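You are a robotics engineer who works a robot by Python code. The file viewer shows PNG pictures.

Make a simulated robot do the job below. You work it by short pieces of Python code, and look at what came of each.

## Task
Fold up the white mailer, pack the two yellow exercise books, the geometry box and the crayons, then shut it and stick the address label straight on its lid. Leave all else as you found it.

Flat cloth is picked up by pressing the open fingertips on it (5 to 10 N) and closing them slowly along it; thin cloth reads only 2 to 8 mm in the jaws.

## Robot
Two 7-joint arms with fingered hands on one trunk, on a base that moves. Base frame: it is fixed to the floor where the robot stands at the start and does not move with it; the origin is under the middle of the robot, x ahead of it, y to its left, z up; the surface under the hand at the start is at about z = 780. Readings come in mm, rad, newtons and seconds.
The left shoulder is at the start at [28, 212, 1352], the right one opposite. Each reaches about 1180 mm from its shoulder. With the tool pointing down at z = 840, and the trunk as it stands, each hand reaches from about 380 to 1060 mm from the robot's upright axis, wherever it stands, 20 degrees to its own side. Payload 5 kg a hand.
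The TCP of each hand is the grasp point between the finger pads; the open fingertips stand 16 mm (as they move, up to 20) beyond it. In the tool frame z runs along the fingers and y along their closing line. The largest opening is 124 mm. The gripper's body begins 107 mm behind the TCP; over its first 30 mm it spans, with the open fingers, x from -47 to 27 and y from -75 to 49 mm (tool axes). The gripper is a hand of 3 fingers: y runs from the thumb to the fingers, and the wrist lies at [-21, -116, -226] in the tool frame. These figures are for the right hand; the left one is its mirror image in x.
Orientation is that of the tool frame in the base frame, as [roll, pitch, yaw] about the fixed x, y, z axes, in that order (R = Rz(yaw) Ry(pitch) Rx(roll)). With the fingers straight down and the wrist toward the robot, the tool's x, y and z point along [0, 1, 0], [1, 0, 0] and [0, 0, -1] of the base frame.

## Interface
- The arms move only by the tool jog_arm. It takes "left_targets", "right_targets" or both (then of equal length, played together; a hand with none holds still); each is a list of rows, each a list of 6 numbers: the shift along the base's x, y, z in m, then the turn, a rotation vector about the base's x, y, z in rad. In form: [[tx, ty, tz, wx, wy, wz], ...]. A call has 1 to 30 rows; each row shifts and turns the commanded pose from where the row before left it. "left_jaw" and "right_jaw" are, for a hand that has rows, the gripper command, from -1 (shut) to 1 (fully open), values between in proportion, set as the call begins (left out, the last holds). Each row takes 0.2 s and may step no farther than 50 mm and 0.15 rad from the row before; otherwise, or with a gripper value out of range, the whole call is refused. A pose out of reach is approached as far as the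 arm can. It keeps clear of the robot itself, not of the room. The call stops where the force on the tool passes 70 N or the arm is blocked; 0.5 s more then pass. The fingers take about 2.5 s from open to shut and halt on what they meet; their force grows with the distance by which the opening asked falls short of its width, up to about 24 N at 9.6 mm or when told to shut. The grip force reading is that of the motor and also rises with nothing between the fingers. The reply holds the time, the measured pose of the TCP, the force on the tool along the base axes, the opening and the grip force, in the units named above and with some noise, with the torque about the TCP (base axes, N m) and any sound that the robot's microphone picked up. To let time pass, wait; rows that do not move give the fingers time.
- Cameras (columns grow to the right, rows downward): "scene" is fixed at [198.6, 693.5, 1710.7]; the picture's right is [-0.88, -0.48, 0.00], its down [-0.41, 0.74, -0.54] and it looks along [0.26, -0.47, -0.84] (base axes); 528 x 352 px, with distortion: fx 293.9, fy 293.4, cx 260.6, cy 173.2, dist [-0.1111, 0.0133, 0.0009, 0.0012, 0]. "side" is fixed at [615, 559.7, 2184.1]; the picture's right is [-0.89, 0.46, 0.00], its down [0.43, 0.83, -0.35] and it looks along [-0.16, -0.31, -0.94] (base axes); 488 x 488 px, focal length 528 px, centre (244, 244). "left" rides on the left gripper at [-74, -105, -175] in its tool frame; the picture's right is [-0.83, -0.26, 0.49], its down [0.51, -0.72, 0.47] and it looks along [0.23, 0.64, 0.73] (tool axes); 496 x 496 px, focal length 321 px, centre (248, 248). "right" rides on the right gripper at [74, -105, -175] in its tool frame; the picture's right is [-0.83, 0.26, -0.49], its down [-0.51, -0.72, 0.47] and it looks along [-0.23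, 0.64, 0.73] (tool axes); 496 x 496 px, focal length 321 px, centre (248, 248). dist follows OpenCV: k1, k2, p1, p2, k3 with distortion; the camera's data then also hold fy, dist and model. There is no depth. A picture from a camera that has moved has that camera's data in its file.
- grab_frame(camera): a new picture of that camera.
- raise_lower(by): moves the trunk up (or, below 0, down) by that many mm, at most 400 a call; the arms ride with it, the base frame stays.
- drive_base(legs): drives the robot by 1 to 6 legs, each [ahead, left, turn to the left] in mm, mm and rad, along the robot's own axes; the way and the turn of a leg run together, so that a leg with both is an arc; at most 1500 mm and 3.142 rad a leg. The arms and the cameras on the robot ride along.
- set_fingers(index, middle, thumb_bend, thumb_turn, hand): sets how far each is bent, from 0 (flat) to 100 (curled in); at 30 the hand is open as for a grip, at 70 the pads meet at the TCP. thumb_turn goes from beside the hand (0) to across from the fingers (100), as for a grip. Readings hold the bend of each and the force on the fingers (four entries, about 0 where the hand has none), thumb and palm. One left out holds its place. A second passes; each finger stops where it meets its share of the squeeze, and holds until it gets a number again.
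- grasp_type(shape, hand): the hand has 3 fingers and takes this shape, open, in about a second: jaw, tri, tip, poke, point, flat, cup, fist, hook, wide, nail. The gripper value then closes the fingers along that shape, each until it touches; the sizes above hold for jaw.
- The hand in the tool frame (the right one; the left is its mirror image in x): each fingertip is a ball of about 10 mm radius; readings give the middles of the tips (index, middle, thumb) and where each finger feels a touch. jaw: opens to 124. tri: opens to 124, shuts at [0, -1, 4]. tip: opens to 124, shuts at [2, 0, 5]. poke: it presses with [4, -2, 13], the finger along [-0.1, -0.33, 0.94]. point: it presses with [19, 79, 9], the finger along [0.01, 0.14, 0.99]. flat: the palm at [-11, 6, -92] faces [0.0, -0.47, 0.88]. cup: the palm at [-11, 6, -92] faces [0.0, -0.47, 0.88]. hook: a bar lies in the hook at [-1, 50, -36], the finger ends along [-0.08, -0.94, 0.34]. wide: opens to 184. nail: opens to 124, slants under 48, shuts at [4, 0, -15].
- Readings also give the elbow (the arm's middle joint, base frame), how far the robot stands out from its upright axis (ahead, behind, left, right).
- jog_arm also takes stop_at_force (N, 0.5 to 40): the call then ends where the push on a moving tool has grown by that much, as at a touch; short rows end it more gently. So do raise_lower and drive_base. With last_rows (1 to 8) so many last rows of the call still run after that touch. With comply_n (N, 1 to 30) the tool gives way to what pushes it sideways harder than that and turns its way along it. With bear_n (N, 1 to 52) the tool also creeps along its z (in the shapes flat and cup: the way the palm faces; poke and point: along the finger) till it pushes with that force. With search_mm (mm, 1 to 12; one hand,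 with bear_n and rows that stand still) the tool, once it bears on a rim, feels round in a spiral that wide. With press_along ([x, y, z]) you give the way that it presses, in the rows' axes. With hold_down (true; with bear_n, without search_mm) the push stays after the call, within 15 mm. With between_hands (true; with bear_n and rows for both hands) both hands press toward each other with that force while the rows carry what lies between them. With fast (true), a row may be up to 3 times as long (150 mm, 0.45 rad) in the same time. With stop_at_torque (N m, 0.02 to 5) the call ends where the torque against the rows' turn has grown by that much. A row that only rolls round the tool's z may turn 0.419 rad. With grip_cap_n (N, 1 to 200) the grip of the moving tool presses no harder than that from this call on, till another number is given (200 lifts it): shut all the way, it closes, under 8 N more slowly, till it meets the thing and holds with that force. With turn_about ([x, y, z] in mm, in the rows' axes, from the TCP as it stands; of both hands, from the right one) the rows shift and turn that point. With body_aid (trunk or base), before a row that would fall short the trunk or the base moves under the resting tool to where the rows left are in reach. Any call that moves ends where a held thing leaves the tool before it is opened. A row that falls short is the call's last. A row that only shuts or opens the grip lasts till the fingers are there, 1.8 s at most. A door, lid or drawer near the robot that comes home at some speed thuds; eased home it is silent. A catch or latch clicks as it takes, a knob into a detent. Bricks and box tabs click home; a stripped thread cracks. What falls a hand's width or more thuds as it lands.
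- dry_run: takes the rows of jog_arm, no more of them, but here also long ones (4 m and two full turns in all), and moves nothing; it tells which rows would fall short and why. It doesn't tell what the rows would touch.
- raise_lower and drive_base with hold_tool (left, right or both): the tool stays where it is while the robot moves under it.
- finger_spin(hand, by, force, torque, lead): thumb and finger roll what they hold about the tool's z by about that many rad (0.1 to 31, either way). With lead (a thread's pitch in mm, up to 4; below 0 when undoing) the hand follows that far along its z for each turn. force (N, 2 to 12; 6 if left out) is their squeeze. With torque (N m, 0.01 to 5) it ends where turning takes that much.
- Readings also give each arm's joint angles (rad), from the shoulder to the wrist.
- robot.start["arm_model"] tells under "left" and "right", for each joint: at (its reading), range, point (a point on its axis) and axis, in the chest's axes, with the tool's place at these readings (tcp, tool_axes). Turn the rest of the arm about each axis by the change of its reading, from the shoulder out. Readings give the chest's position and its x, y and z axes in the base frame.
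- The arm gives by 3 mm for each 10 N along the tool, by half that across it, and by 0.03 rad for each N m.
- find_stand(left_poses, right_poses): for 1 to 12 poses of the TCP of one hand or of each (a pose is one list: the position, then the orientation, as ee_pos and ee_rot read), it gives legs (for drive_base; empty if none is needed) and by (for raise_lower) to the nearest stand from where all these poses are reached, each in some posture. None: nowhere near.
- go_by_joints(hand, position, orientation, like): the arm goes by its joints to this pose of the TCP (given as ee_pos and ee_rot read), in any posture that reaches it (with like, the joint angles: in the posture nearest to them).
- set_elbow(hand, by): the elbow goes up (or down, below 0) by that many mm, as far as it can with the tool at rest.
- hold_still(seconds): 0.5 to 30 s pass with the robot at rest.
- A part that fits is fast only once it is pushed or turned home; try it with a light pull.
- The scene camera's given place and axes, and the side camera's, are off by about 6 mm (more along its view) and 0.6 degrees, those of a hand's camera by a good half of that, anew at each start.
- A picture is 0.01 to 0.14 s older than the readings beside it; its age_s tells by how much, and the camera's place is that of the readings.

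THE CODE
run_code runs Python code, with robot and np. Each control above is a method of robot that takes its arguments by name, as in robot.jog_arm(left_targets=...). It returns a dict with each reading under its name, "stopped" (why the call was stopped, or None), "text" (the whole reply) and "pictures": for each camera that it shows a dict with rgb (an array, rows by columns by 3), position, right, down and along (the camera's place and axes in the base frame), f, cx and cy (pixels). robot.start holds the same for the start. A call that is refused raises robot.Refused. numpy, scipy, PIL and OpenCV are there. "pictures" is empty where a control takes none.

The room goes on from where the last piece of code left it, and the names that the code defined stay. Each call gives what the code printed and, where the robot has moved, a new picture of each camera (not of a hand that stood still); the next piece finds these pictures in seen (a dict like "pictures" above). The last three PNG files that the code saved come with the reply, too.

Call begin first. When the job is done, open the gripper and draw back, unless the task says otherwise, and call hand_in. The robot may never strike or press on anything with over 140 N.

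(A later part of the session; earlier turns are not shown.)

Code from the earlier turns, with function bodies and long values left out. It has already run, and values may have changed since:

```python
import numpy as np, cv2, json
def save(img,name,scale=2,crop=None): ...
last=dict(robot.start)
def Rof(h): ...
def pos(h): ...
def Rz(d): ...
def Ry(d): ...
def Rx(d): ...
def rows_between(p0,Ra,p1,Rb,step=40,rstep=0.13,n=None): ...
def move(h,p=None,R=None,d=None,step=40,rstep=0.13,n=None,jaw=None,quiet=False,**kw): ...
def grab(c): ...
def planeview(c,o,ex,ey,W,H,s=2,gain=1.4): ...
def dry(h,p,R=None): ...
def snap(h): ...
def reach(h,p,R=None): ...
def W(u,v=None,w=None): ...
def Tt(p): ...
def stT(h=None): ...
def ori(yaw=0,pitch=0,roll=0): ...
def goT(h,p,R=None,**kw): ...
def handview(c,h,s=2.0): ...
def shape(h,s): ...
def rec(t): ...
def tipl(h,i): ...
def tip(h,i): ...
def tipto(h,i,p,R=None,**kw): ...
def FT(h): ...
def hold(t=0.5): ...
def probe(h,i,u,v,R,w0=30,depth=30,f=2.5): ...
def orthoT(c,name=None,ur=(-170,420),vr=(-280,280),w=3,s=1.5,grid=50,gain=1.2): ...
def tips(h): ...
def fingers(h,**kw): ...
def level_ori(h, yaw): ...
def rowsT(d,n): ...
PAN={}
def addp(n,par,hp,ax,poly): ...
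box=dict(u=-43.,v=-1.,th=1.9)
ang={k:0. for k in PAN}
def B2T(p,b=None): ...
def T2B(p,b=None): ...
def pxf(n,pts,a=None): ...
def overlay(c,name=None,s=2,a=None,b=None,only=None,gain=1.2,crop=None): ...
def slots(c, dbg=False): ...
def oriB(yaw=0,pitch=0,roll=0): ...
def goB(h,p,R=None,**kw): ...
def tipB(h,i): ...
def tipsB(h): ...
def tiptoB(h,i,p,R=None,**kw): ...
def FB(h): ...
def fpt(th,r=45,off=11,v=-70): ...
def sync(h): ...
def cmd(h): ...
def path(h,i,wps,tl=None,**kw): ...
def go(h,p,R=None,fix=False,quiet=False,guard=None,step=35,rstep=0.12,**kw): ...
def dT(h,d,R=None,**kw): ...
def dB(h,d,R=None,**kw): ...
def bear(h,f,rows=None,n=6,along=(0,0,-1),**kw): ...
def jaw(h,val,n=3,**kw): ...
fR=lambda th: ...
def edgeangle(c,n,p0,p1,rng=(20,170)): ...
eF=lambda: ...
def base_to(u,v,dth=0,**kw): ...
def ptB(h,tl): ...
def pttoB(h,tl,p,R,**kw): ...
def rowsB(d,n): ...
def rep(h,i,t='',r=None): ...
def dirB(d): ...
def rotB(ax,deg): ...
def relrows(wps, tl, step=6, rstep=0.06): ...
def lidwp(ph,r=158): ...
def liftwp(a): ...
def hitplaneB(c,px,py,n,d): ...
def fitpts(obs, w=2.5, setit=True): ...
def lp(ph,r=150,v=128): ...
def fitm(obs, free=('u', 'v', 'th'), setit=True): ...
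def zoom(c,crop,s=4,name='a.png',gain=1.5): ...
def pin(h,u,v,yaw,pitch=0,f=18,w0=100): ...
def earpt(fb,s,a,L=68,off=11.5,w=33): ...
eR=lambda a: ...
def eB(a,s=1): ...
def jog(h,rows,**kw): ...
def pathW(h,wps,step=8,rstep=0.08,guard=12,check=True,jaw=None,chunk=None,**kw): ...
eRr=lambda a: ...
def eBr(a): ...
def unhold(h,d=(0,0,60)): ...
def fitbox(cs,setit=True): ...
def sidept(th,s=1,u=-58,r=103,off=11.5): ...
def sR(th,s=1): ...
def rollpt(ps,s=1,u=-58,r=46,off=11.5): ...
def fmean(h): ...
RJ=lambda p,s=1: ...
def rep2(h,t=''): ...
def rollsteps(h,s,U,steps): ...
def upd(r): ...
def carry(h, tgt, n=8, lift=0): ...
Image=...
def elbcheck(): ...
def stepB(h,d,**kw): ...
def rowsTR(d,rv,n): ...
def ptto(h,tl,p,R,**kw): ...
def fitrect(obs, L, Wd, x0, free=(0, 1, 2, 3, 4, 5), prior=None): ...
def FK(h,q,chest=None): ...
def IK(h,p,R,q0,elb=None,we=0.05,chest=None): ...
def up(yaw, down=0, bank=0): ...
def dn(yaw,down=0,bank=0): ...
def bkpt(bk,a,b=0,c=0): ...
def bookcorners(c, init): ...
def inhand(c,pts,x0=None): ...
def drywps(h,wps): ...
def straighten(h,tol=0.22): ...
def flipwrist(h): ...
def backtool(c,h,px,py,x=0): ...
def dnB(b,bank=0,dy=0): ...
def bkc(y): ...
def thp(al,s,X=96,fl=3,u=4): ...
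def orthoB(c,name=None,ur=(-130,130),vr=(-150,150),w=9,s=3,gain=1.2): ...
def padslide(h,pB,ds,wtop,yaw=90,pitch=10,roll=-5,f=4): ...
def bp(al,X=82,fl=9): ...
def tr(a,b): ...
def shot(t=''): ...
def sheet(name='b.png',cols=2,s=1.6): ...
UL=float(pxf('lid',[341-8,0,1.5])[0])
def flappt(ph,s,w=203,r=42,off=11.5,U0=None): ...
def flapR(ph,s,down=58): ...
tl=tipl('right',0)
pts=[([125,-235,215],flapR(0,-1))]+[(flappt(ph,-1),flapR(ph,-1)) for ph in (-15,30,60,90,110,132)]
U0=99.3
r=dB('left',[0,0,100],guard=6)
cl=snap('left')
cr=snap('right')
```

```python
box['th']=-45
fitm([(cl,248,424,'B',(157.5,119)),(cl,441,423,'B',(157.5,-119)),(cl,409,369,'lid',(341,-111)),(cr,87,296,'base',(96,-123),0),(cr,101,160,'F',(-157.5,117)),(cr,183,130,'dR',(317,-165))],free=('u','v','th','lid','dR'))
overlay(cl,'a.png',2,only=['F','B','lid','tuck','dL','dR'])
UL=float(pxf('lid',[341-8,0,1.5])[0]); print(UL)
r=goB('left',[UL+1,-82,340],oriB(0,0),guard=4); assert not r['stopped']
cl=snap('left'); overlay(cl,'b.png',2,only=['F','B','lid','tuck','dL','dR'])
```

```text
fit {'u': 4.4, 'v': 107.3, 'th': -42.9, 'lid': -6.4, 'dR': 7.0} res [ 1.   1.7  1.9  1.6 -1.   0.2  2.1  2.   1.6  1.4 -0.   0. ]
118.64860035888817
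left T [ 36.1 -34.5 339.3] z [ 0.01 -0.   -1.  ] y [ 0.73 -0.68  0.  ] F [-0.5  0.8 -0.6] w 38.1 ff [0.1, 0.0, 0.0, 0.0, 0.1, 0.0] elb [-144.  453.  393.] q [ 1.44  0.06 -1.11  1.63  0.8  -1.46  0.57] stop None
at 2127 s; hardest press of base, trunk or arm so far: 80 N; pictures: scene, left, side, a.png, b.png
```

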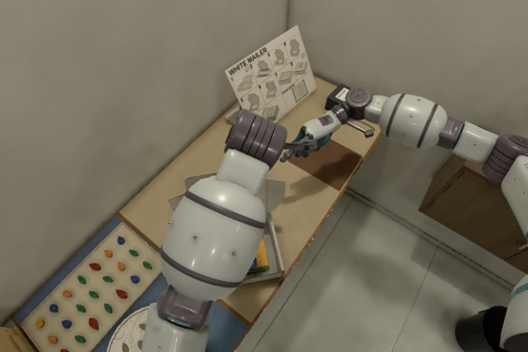

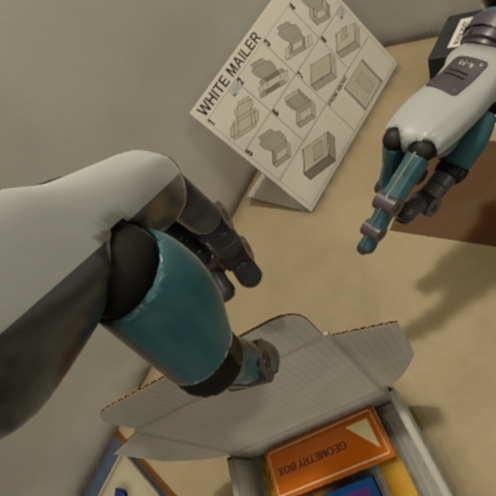

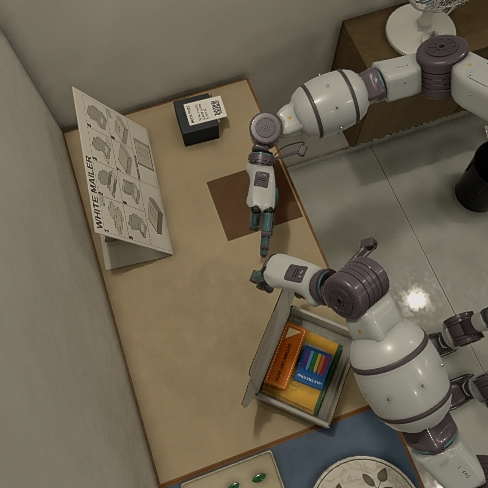

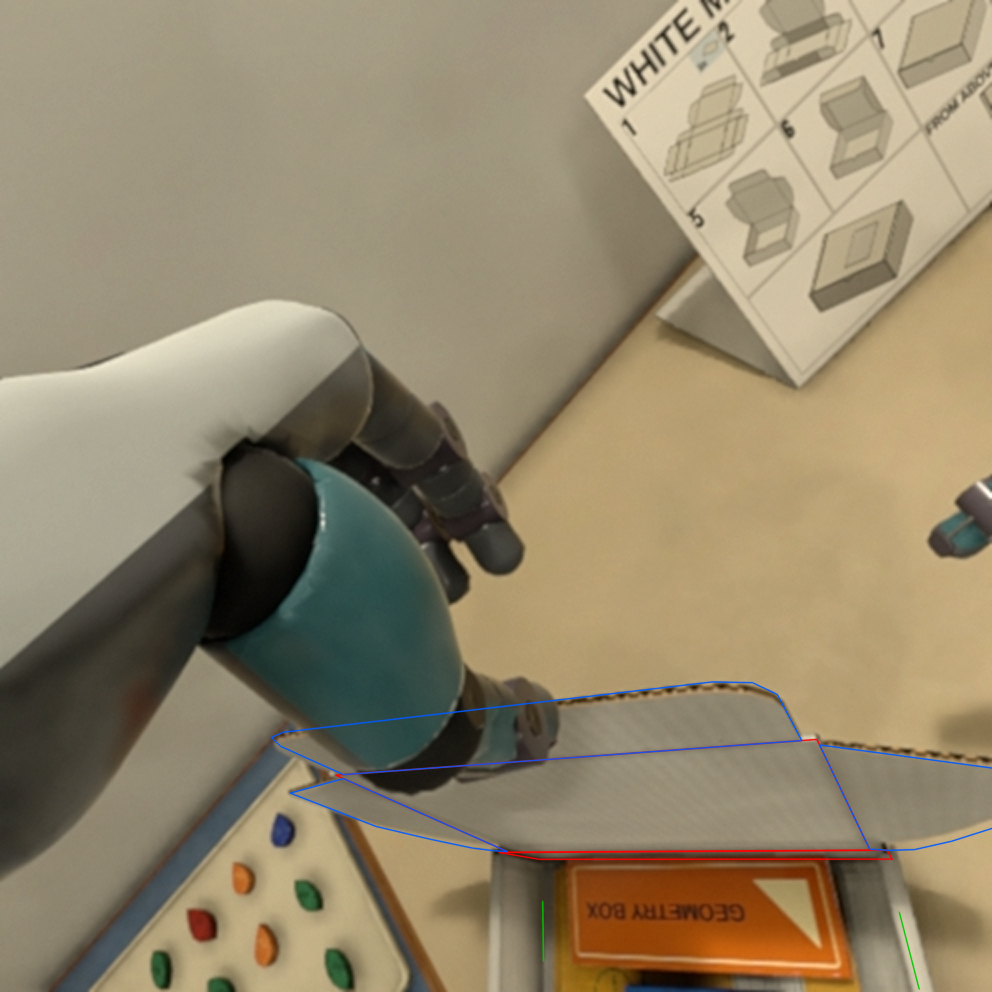

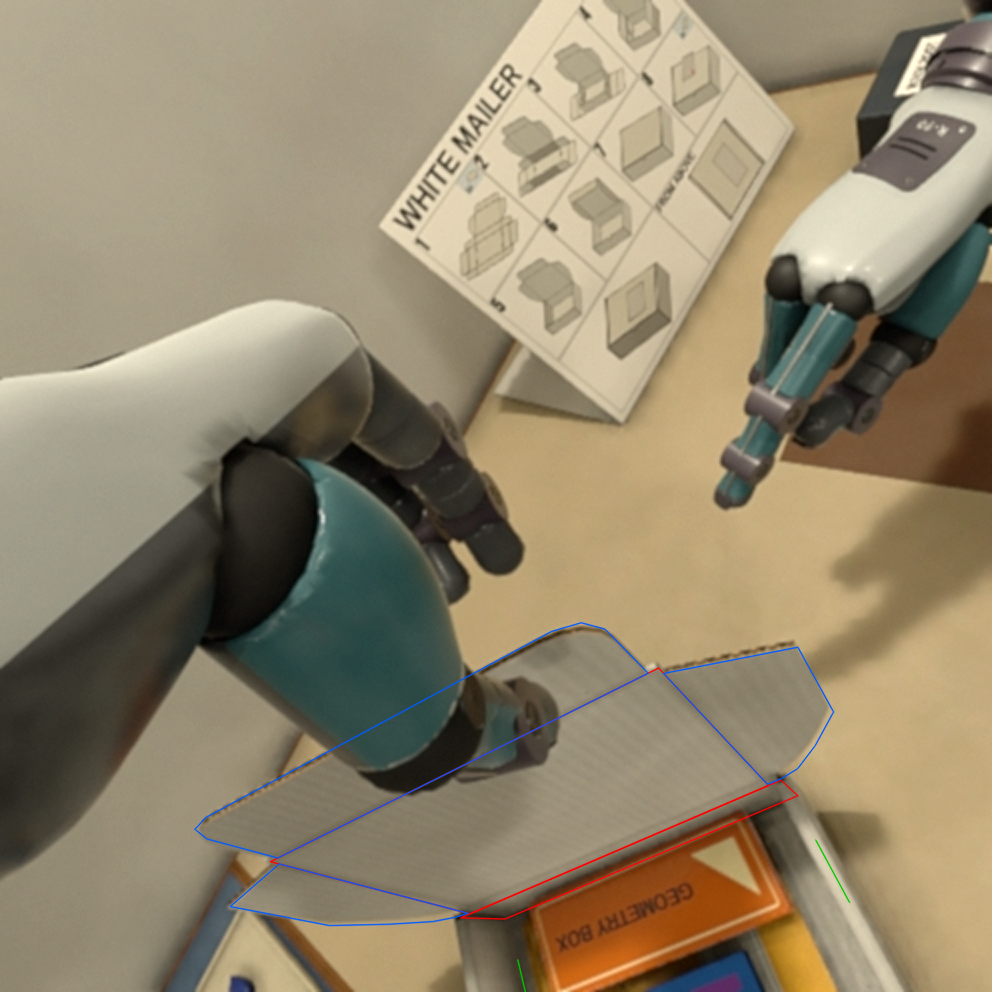

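```python
r=goB('left',[UL+3,-82,290],oriB(0,0),guard=2.5,step=10); assert not r['stopped']
r=goB('left',[UL+1,-82,244],oriB(0,0),guard=2.5,step=8); assert not r['stopped']
jaw('left',-1,n=6,grip_cap_n=200); hold(0.5); rep2('left'); print(last['left_touch'])
sync('left'); r=dB('left',[-26,0,1.3],guard=6,step=4); rep2('left')
sync('left'); r=bear('left',8,n=6,hold_down=True); rep2('left')
Uh=float(((tipB('left',0)+tipB('left',1))/2+tipB('left',2))[0]/2); print('lid u at pinch',Uh)
ang['lid']=float(np.degrees(np.arctan2(96.1-Uh,175))+1); U0=float(pxf('lid',[157.5+203-64,0,1.5])[0]); print(ang['lid'],U0)
r=path('right',0,[([150,-215,205],flapR(0,-1)),(flappt(-12,-1,U0=U0),flapR(0,-1))],guard=3,step=10,chunk=60); assert not r['stopped']; rep('right',0); stT('right')
c0=snap('left'); overlay(c0,'a.png',2,only=['F','B','lid','tuck','dL','dR'])
for ph in [5,18,32,45]:
    r=path('right',0,[(flappt(ph,-1,U0=U0),flapR(ph,-1))],guard=8,step=4); rep('right',0,ph); assert not r['stopped']
ang['dR']=45; cl=snap('left'); overlay(cl,'b.png',2,only=['F','B','lid','tuck','dL','dR'])
```

```text
left T [ 36.5 -36.1 289.2] z [ 0.01 -0.   -1.  ] y [ 0.73 -0.68  0.  ] F [ 0.6 -0.7  1.1] w 38.1 ff [0.0, 0.0, 0.0, 0.1, 0.0, 0.0] elb [-157.  460.  369.] q [ 1.38  0.07 -1.14  1.62  0.74 -1.4   0.56] stop None
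left T [ 35.6 -35.  243.2] z [ 0.01 -0.   -1.  ] y [ 0.73 -0.68  0.  ] F [ 0.5  0.6 -0.1] w 38.1 ff [0.0, 0.0, 0.0, 0.0, 0.0, 0.0] elb [-164.  467.  345.] q [ 1.33  0.08 -1.18  1.61  0.71 -1.34  0.57] stop None
 fing [125.3 -83.6 238. ] thumb [108.2 -85.5 237.9] F [-0.3  0.5  0.1] w 0.0 ff [21.6, 5.2, 0.0, 0.0, 27.2, 0.0] | other F [-0.3 -0.4  0.4]
[[-15.9, -0.8, 3.6], [15.8, -0.5, 3.4], [-4.2, -2.9, 4.4]]
left T [ 15.8 -17.4 245.6] z [ 0.01  0.   -1.  ] y [ 0.74 -0.68  0.  ] F [-0.6 -0.6 -2. ] w 0.0 ff [16.2, 7.2, 0.0, 0.0, 23.1, 0.1] elb [-173.  485.  340.] q [ 1.32  0.12 -1.18  1.7   0.7  -1.38  0.6 ] stop None
 fing [100.8 -81.7 240.9] thumb [ 83.  -83.5 241.5] F [-0.1 -0.9 -2. ] w 0.0 ff [16.2, 7.2, 0.0, 0.0, 23.1, 0.1] | other F [-0.  -0.6 -0.5]
 fing [100.6 -83.4 238.2] thumb [ 82.9 -85.2 238.7] F [-0.7  0.9  7.9] w 0.0 ff [17.5, 8.1, 0.2, 0.1, 25.2, 0.1] | other F [-0.1  0.2 -0.2]
lid u at pinch 91.75048750945547
2.423756641946305 92.63708634162046
 pt [ 110.9 -151.5  202.6] F [ 0.1  0.2 -0.2] ff [0.1, 0.0, 0.0, 0.1, 0.0, 0.0] touch None | other F [0.7 1.3 8.1]
right T [ -46.2 -141.5  160.9] z [ 0.35  0.4  -0.85] y [0.55 0.64 0.53] F [ 0.2  0.1 -0.2] w 0.0 ff [0.1, 0.0, 0.0, 0.1, 0.0, 0.0] elb [-572. -435.  442.] q [ 0.06  1.34 -0.22  1.86 -0.52  0.47  1.56] stop None
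5 pt [  99.9 -155.5  203.5] F [ 0.4 -0.7 -0.5] ff [0.1, 0.0, 0.0, 0.0, 0.0, 0.0] touch None | other F [1.  0.4 9.1]
18 pt [  92.2 -154.8  202.8] F [ 1.2 -0.3  1.3] ff [0.9, 0.0, 0.0, 0.1, 0.0, 0.0] touch [[26.4, 78.6, 0.6], None, None] | other F [-1.   0.7  8.3]
32 pt [  82.9 -157.   202.1] F [ 4.9 -1.1  1.6] ff [4.1, 0.0, 0.0, 0.0, 0.0, 0.1] touch [[23.2, 82.5, 7.9], None, None] | other F [-2.7  0.5  7.7]
45 pt [  72.1 -148.5  200. ] F [ 2.5 -3.8 -1.3] ff [4.3, 0.0, 0.0, 0.0, 0.0, 0.1] touch [[25.9, 82.7, 9.1], None, None] | other F [-1.5  0.2  7.3]
at 2154 s; hardest press of base, trunk or arm so far: 80 N; pictures: scene, right, left, side, a.png, b.png
```

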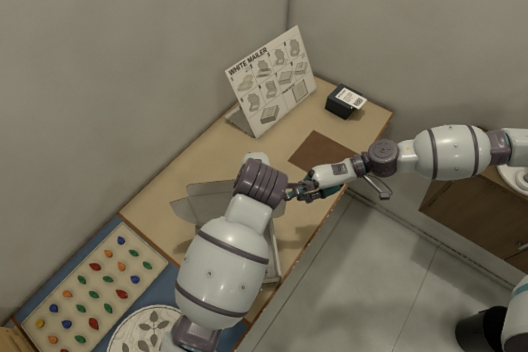

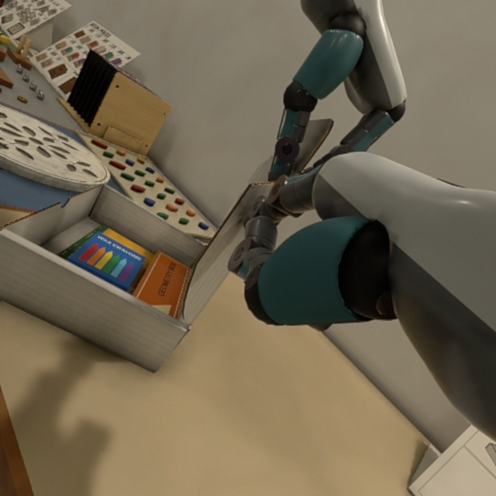

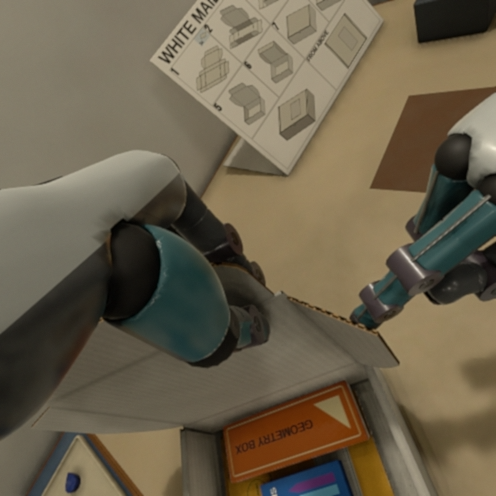

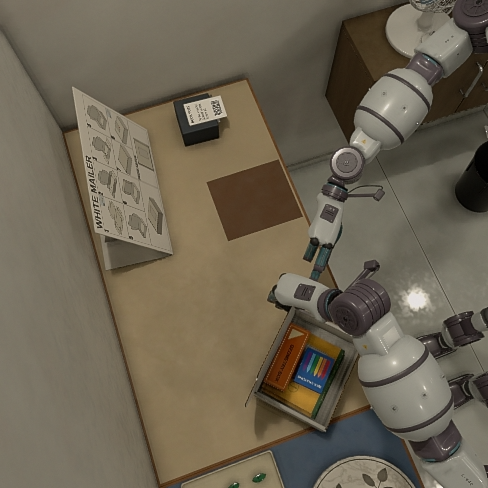

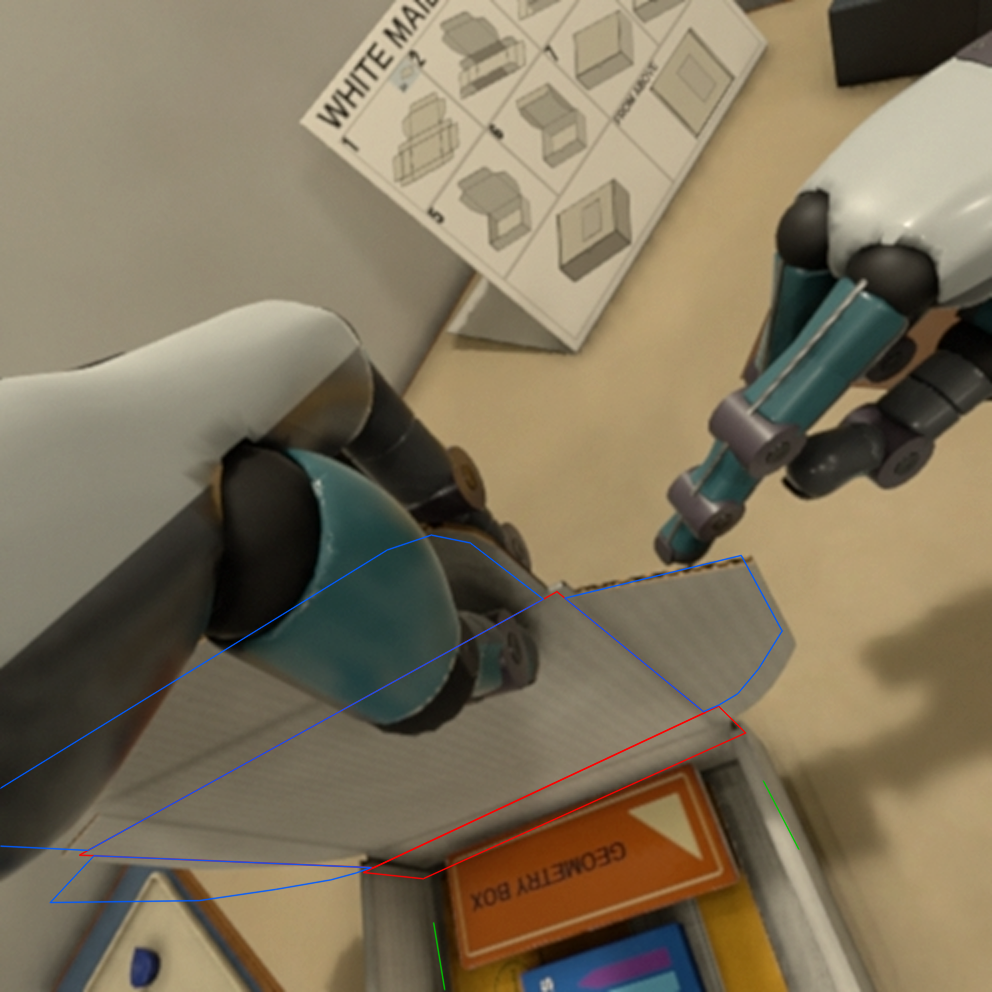

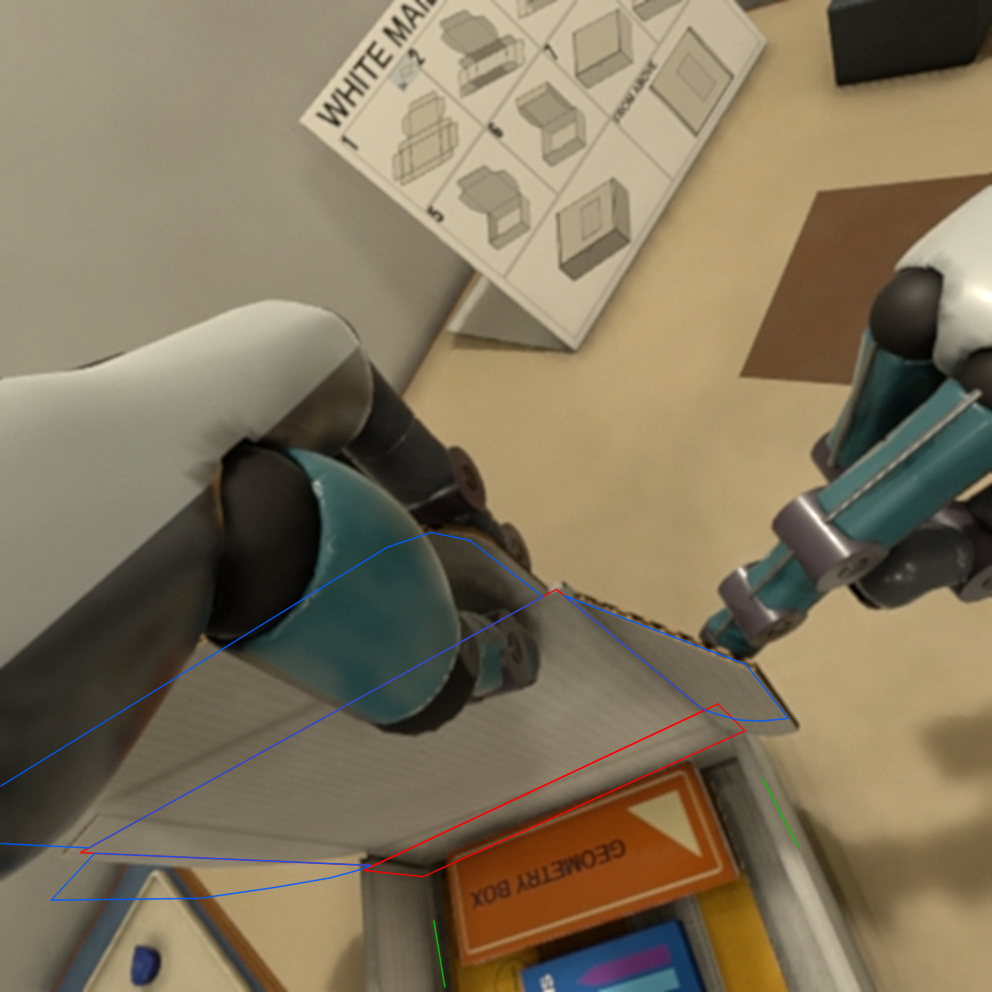

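```python
fitm([(cl,364/2,858/2,'B',(157.5,119)),(cl,738/2,724/2,'B',(157.5,-119)),(cl,563/2,585/2,'lid',(341,-111)),(cl,756/2,666/2,'dR',(317,-165)),(cl,797/2,728/2,'dR',(238,-165)),(cl,98/2,817/2,'lid',(341,111))],free=('u','v','th','lid','dR'))
U0=float(pxf('lid',[157.5+203-64,0,1.5])[0]); print(U0,tipB('right',0),tipsB('left').round(1))
for ph in [60,75,90,103,115]:
    r=path('right',0,[(flappt(ph,-1,U0=U0),flapR(ph,-1))],guard=8,step=4); rep('right',0,ph); assert not r['stopped']
ang['dR']=115; cl=snap('left'); overlay(cl,'b.png',2,only=['F','B','lid','tuck','dL','dR'])
```

```text
fit {'u': 3.9, 'v': 111.8, 'th': -46.5, 'lid': -0.7, 'dR': 42.4} res [ 1.   1.3 -2.9 -1.7  0.8 -0.1 -0.  -0.4  2.6  1.3 -3.7 -1.8]
100.18361460008454 [  84.74304432 -146.3933441   200.01378452] [[108.  -90.1 237.2]
 [108.  -64.9 238.1]
 [ 91.  -81.9 237.7]]
60 pt [  70.1 -140.9  207.6] F [ 3.6 -2.4 -0.1] ff [3.4, 0.1, 0.0, 0.0, 0.0, 0.0] touch [[25.3, 88.1, 6.9], None, None] | other F [-2.4  0.8  9.1]
75 pt [  61.3 -135.6  200.9] F [ 1.3 -3.2  0.5] ff [3.0, 0.0, 0.0, 0.0, 0.0, 0.0] touch [[25.9, 85.4, 7.5], None, None] | other F [-1.3 -0.1  8.8]
90 pt [  57.7 -125.6  201.8] F [ 0.5 -2.7 -0.5] ff [2.9, 0.0, 0.0, 0.0, 0.0, 0.0] touch [[24.7, 83.0, 8.0], None, None] | other F [ 0.6 -0.9  7.7]
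103 pt [  55.5 -112.8  206.3] F [-0.  -2.1 -1.7] ff [2.1, 0.0, 0.0, 0.0, 0.0, 0.0] touch [[25.6, 86.4, 6.9], None, None] | other F [1.3 0.6 8. ]
115 pt [  54.6 -106.2  202.7] F [-0.5 -1.7  0.4] ff [1.9, 0.0, 0.0, 0.0, 0.1, 0.0] touch [[26.1, 84.9, 7.0], None, None] | other F [1.1 0.5 8.2]
at 2161 s; hardest press of base, trunk or arm so far: 80 N; pictures: scene, right, side, b.png
```

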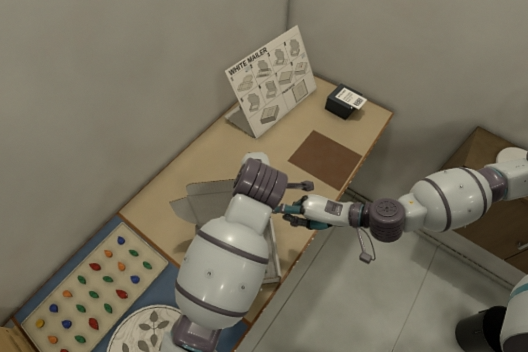

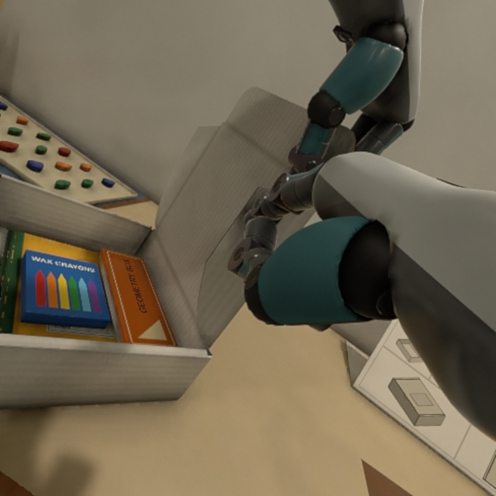

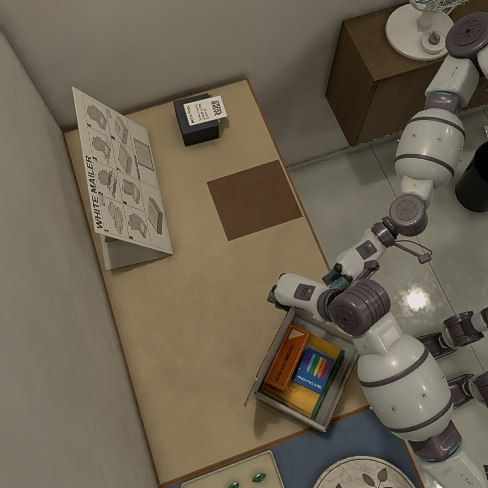

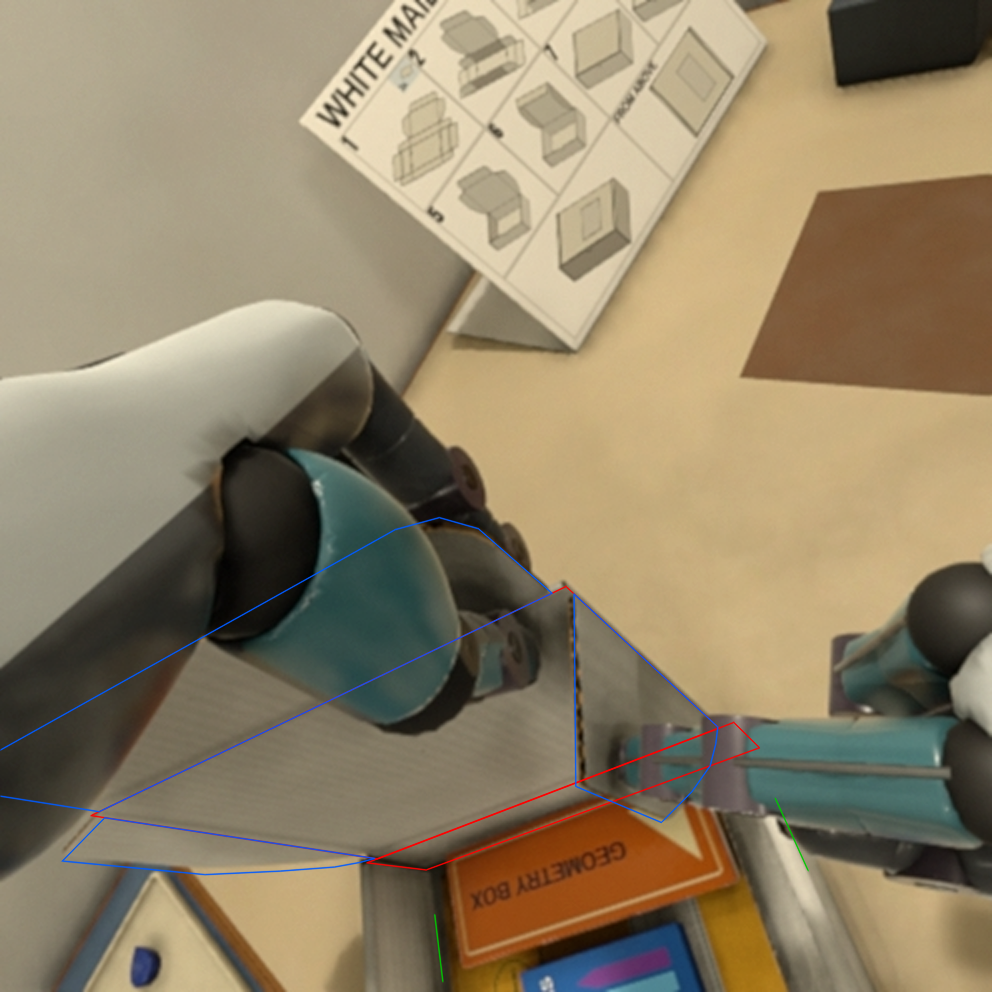

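```python
print(PAN.keys()); 
for k in PAN: print(k,{q:(np.round(v,1).tolist() if q=='poly' else v) for q,v in PAN[k].items()})
cs={c:grab(c) for c in ['scene','side','left','right']}
Image.fromarray(np.hstack([overlay(cs['side'],s=1.5),cv2.resize(cs['right']['rgb'],(732,732))])).save('a.png')
Image.fromarray(np.hstack([cv2.resize(cs['scene']['rgb'],(1098,732)),cv2.resize(cs['left']['rgb'],(732,732))])).save('b.png')
```

```text
dict_keys(['base', 'F', 'B', 'lid', 'tuck', 'eFL', 'eBL', 'dL', 'oL', 'sL', 'iL', 'eFR', 'eBR', 'dR', 'oR', 'sR', 'iR'])
base {'par': None, 'hp': array([0. , 0. , 1.5]), 'ax': array([1., 0., 0.]), 'poly': [[-95.0, -122.0, 1.5], [95.0, -122.0, 1.5], [95.0, 122.0, 1.5], [-95.0, 122.0, 1.5]]}
F {'par': 'base', 'hp': array([-95. ,   0. ,   1.5]), 'ax': array([0., 1., 0.]), 'poly': [[-95.0, -119.0, 1.5], [-157.5, -119.0, 1.5], [-157.5, 119.0, 1.5], [-95.0, 119.0, 1.5]]}
B {'par': 'base', 'hp': array([95. ,  0. ,  1.5]), 'ax': array([ 0., -1.,  0.]), 'poly': [[95.0, -119.0, 1.5], [157.5, -119.0, 1.5], [157.5, 119.0, 1.5], [95.0, 119.0, 1.5]]}
lid {'par': 'B', 'hp': array([157.5,   0. ,   1.5]), 'ax': array([ 0., -1.,  0.]), 'poly': [[157.5, -111.0, 1.5], [341.0, -111.0, 1.5], [341.0, 111.0, 1.5], [157.5, 111.0, 1.5]]}
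tuck {'par': 'lid', 'hp': array([341. ,   0. ,   1.5]), 'ax': array([ 0., -1.,  0.]), 'poly': [[341.0, -106.0, 1.5], [385.0, -106.0, 1.5], [396.0, -101.0, 1.5], [400.0, -90.0, 1.5], [400.0, 90.0, 1.5], [396.0, 101.0, 1.5], [385.0, 106.0, 1.5], [341.0, 106.0, 1.5]]}
eFL {'par': 'F', 'hp': array([  0. , 119. ,   1.5]), 'ax': array([1., 0., 0.]), 'poly': [[-97.5, 119.0, 1.5], [-97.5, 205.0, 1.5], [-101.0, 209.0, 1.5], [-140.0, 209.0, 1.5], [-151.0, 185.0, 1.5], [-155.0, 119.0, 1.5]]}
eBL {'par': 'B', 'hp': array([  0. , 119. ,   1.5]), 'ax': array([1., 0., 0.]), 'poly': [[97.5, 119.0, 1.5], [97.5, 205.0, 1.5], [101.0, 209.0, 1.5], [140.0, 209.0, 1.5], [151.0, 185.0, 1.5], [155.0, 119.0, 1.5]]}
dL {'par': 'lid', 'hp': array([  0. , 111. ,   1.5]), 'ax': array([1., 0., 0.]), 'poly': [[160.0, 111.0, 1.5], [163.0, 120.0, 1.5], [172.0, 132.0, 1.5], [200.0, 148.0, 1.5], [238.0, 165.0, 1.5], [317.0, 165.0, 1.5], [335.0, 111.0, 1.5]]}
oL {'par': 'base', 'hp': array([  0. , 122. ,   1.5]), 'ax': array([1., 0., 0.]), 'poly': [[-96.0, 122.0, 1.5], [-96.0, 185.5, 1.5], [96.0, 185.5, 1.5], [96.0, 122.0, 1.5]]}
sL {'par': 'oL', 'hp': array([  0. , 185.5,   1.5]), 'ax': array([1., 0., 0.]), 'poly': [[-92.0, 185.5, 1.5], [-92.0, 192.0, 1.5], [92.0, 192.0, 1.5], [92.0, 185.5, 1.5]]}
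iL {'par': 'sL', 'hp': array([  0. , 192. ,   1.5]), 'ax': array([1., 0., 0.]), 'poly': [[-91.0, 192.0, 1.5], [-89.0, 252.0, 1.5], [-67.0, 252.0, 1.5], [-65.0, 255.5, 1.5], [-35.0, 255.5, 1.5], [-33.0, 252.0, 1.5], [33.0, 252.0, 1.5], [35.0, 255.5, 1.5], [65.0, 255.5, 1.5], [67.0, 252.0, 1.5], [89.0, 252.0, 1.5], [91.0, 192.0, 1.5]]}
eFR {'par': 'F', 'hp': array([   0. , -119. ,    1.5]), 'ax': array([-1.,  0.,  0.]), 'poly': [[-97.5, -119.0, 1.5], [-97.5, -205.0, 1.5], [-101.0, -209.0, 1.5], [-140.0, -209.0, 1.5], [-151.0, -185.0, 1.5], [-155.0, -119.0, 1.5]]}
eBR {'par': 'B', 'hp': array([   0. , -119. ,    1.5]), 'ax': array([-1.,  0.,  0.]), 'poly': [[97.5, -119.0, 1.5], [97.5, -205.0, 1.5], [101.0, -209.0, 1.5], [140.0, -209.0, 1.5], [151.0, -185.0, 1.5], [155.0, -119.0, 1.5]]}
dR {'par': 'lid', 'hp': array([   0. , -111. ,    1.5]), 'ax': array([-1.,  0.,  0.]), 'poly': [[160.0, -111.0, 1.5], [163.0, -120.0, 1.5], [172.0, -132.0, 1.5], [200.0, -148.0, 1.5], [238.0, -165.0, 1.5], [317.0, -165.0, 1.5], [335.0, -111.0, 1.5]]}
oR {'par': 'base', 'hp': array([   0. , -122. ,    1.5]), 'ax': array([-1.,  0.,  0.]), 'poly': [[-96.0, -122.0, 1.5], [-96.0, -185.5, 1.5], [96.0, -185.5, 1.5], [96.0, -122.0, 1.5]]}
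sR {'par': 'oR', 'hp': array([   0. , -185.5,    1.5]), 'ax': array([-1.,  0.,  0.]), 'poly': [[-92.0, -185.5, 1.5], [-92.0, -192.0, 1.5], [92.0, -192.0, 1.5], [92.0, -185.5, 1.5]]}
iR {'par': 'sR', 'hp': array([   0. , -192. ,    1.5]), 'ax': array([-1.,  0.,  0.]), 'poly': [[-91.0, -192.0, 1.5], [-89.0, -252.0, 1.5], [-67.0, -252.0, 1.5], [-65.0, -255.5, 1.5], [-35.0, -255.5, 1.5], [-33.0, -252.0, 1.5], [33.0, -252.0, 1.5], [35.0, -255.5, 1.5], [65.0, -255.5, 1.5], [67.0, -252.0, 1.5], [89.0, -252.0, 1.5], [91.0, -192.0, 1.5]]}
at 2161 s; hardest press of base, trunk or arm so far: 80 N; pictures: a.png, b.png
```

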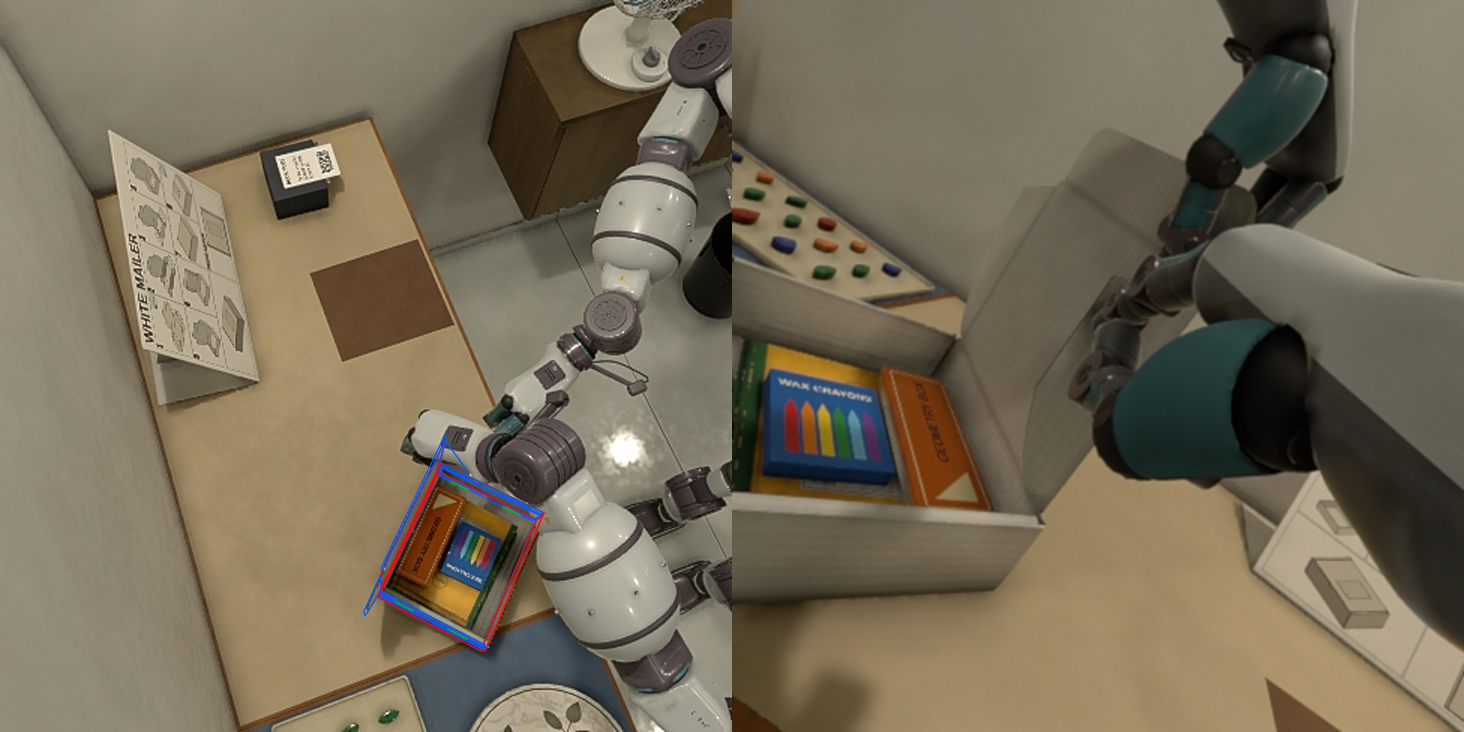

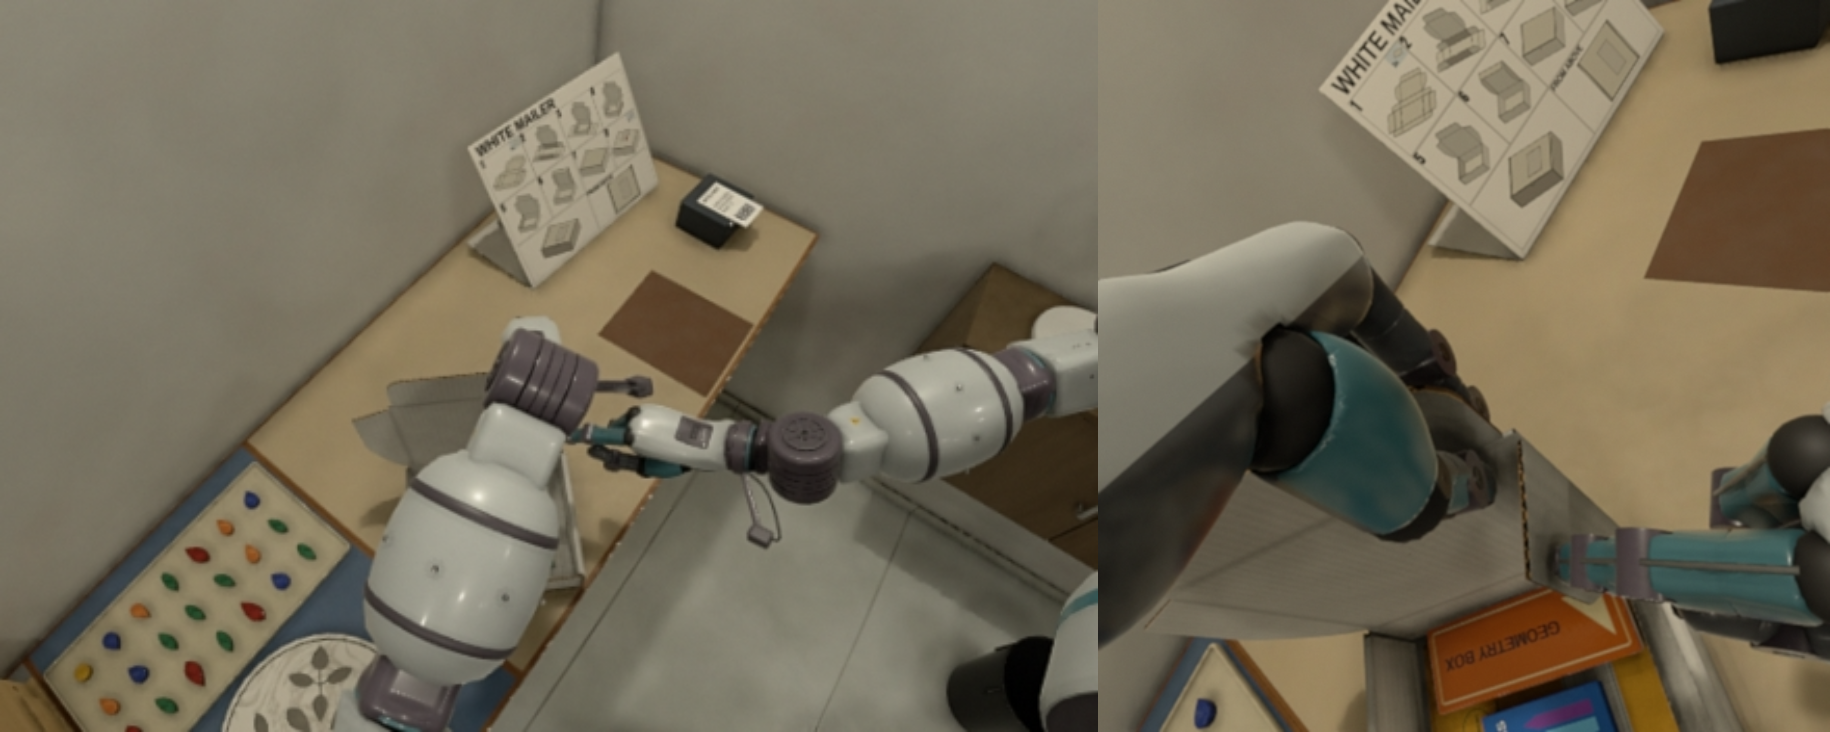

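```python
print(U0)
for ph in [120,126,132]:
    r=path('right',0,[(flappt(ph,-1,U0=U0),flapR(ph,-1))],guard=8,step=4); hold(0.5); rep('right',0,str(ph))
    if r['stopped']: break
cs={c:grab(c) for c in ['left','right']}
ang['dR']=130
Image.fromarray(np.hstack([overlay(cs['left'],s=1.6,only=['dR','lid']),overlay(cs['right'],s=1.6,only=['dR','lid','sR','oR'])])).save('a.png')
```

```text
100.18361460008454
120 pt [  57.  -101.6  203.6] F [-1.7 -2.8 -0.4] ff [3.2, 0.1, 0.1, 0.0, 0.1, 0.0] touch [[13.8, 86.2, 8.6], None, None] | other F [1.9 1.7 9.5]
126 pt [ 57.7 -96.7 205.2] F [-1.3 -1.5 -1. ] ff [2.6, 0.0, 0.0, 0.0, 0.1, 0.0] touch [[14.1, 86.2, 6.8], None, None] | other F [0.5 1.2 7.9]
132 pt [ 59.4 -90.6 202.6] F [-1.1 -2.9 -0.2] ff [3.5, 0.0, 0.0, 0.0, 0.0, 0.0] touch [[14.0, 87.0, 7.1], None, None] | other F [1.3 0.4 7.8]
at 2165 s; hardest press of base, trunk or arm so far: 80 N; pictures: scene, right, side, a.png
```

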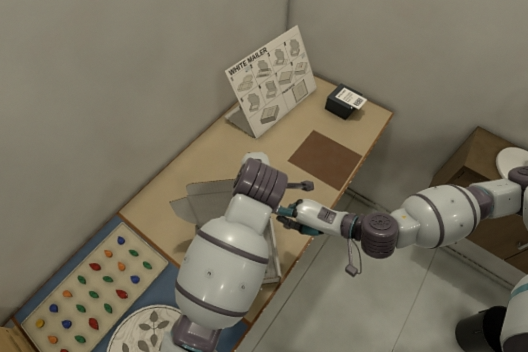

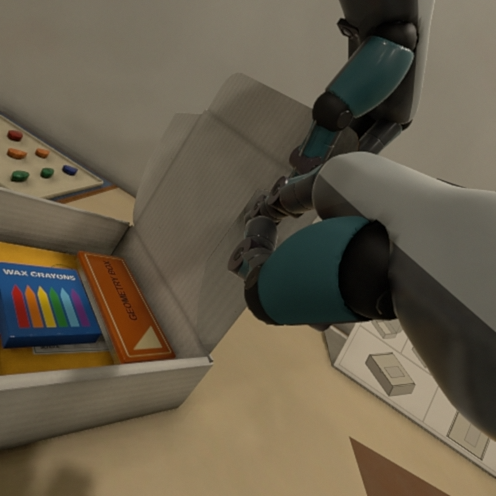

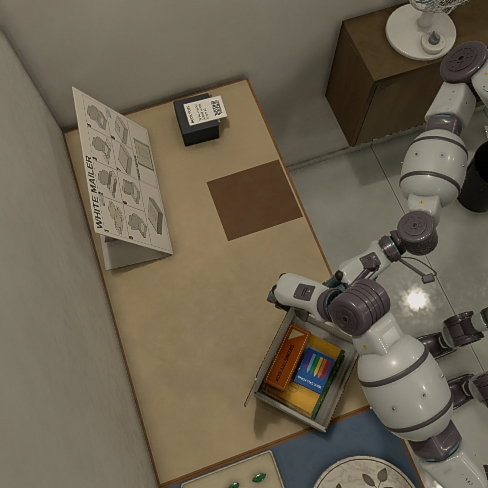

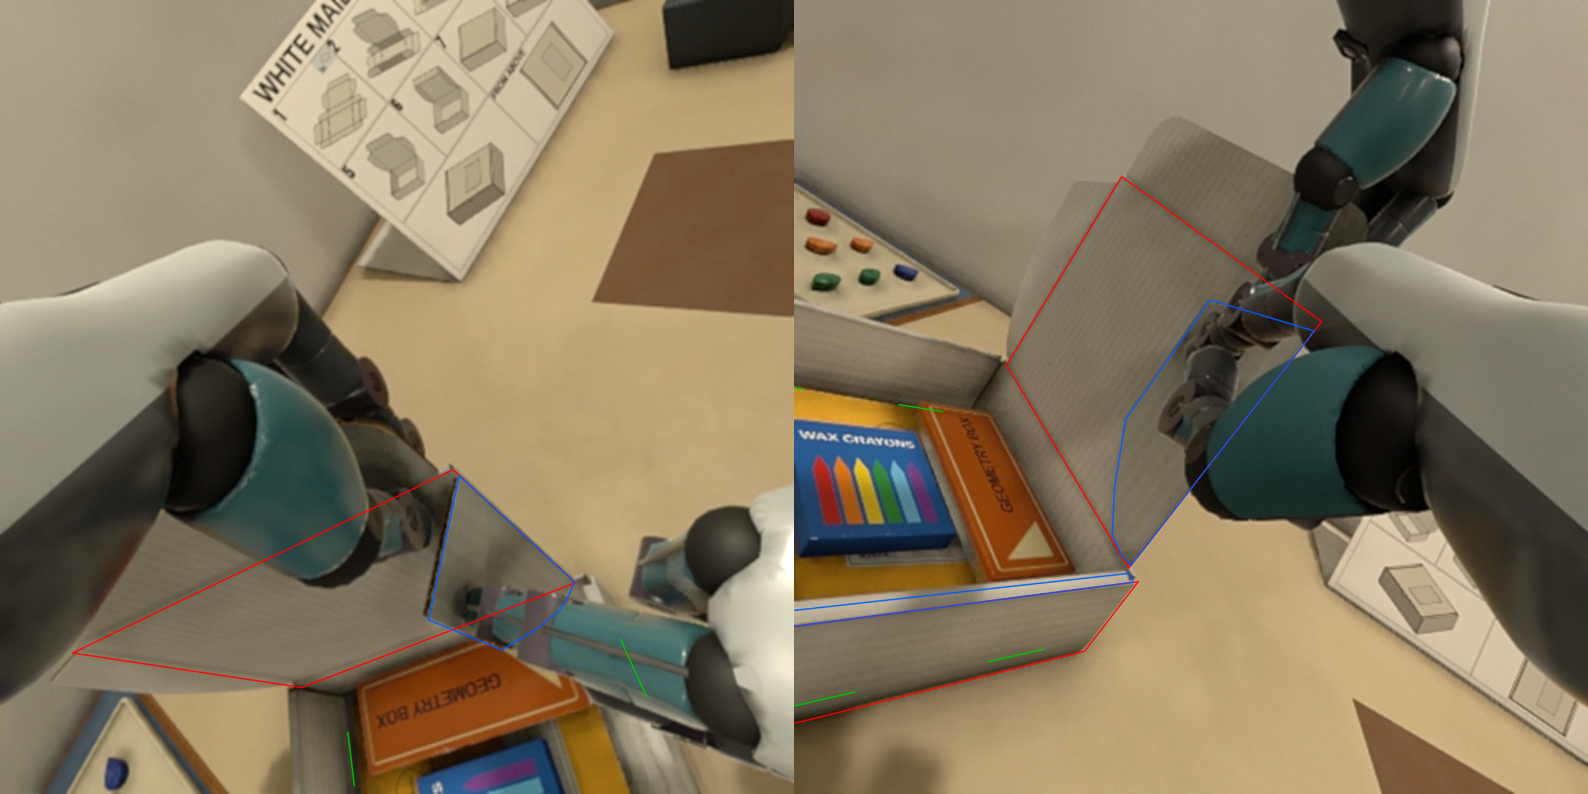

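```python
for ph in [120,108,96,84,74]:
    r=path('right',0,[(flappt(ph,-1,U0=U0),flapR(ph,-1))],guard=8,step=6); hold(0.5); rep('right',0,str(ph))
    if r['stopped']: break
hold(1.5)
cs={c:grab(c) for c in ['left','right']}
ang['dR']=92
Image.fromarray(np.hstack([overlay(cs['left'],s=1.6,only=['dR','lid']),overlay(cs['right'],s=1.6,only=['dR','lid','sR','oR'])])).save('a.png')
```

```text
120 pt [  56.5 -102.9  204.3] F [-0.9 -1.1 -0.7] ff [1.8, 0.1, 0.0, 0.1, 0.0, 0.0] touch [[12.9, 86.8, 7.1], None, None] | other F [1.7 1.5 7.4]
108 pt [  54.7 -108.   202.9] F [-0.5 -0.6  0. ] ff [0.6, 0.0, 0.0, 0.0, 0.1, 0.0] touch [[25.5, 86.6, 7.6], None, None] | other F [ 0.6 -0.1  8. ]
96 pt [  57.2 -118.5  203.2] F [-0.4 -0.3  0.5] ff [0.5, 0.0, 0.0, 0.0, 0.1, 0.0] touch [[25.9, 84.6, 6.9], None, None] | other F [0.4 1.4 8. ]
84 pt [  59.4 -130.7  204. ] F [-0.1 -0.3 -0.5] ff [0.0, 0.0, 0.0, 0.0, 0.0, 0.1] touch None | other F [-0.2  0.3  7.3]
74 pt [  62.7 -135.5  204.3] F [-0.1  0.4 -0.5] ff [0.0, 0.0, 0.1, 0.0, 0.1, 0.1] touch None | other F [0.8 0.1 7.6]
at 2175 s; hardest press of base, trunk or arm so far: 80 N; pictures: scene, right, side, a.png
```

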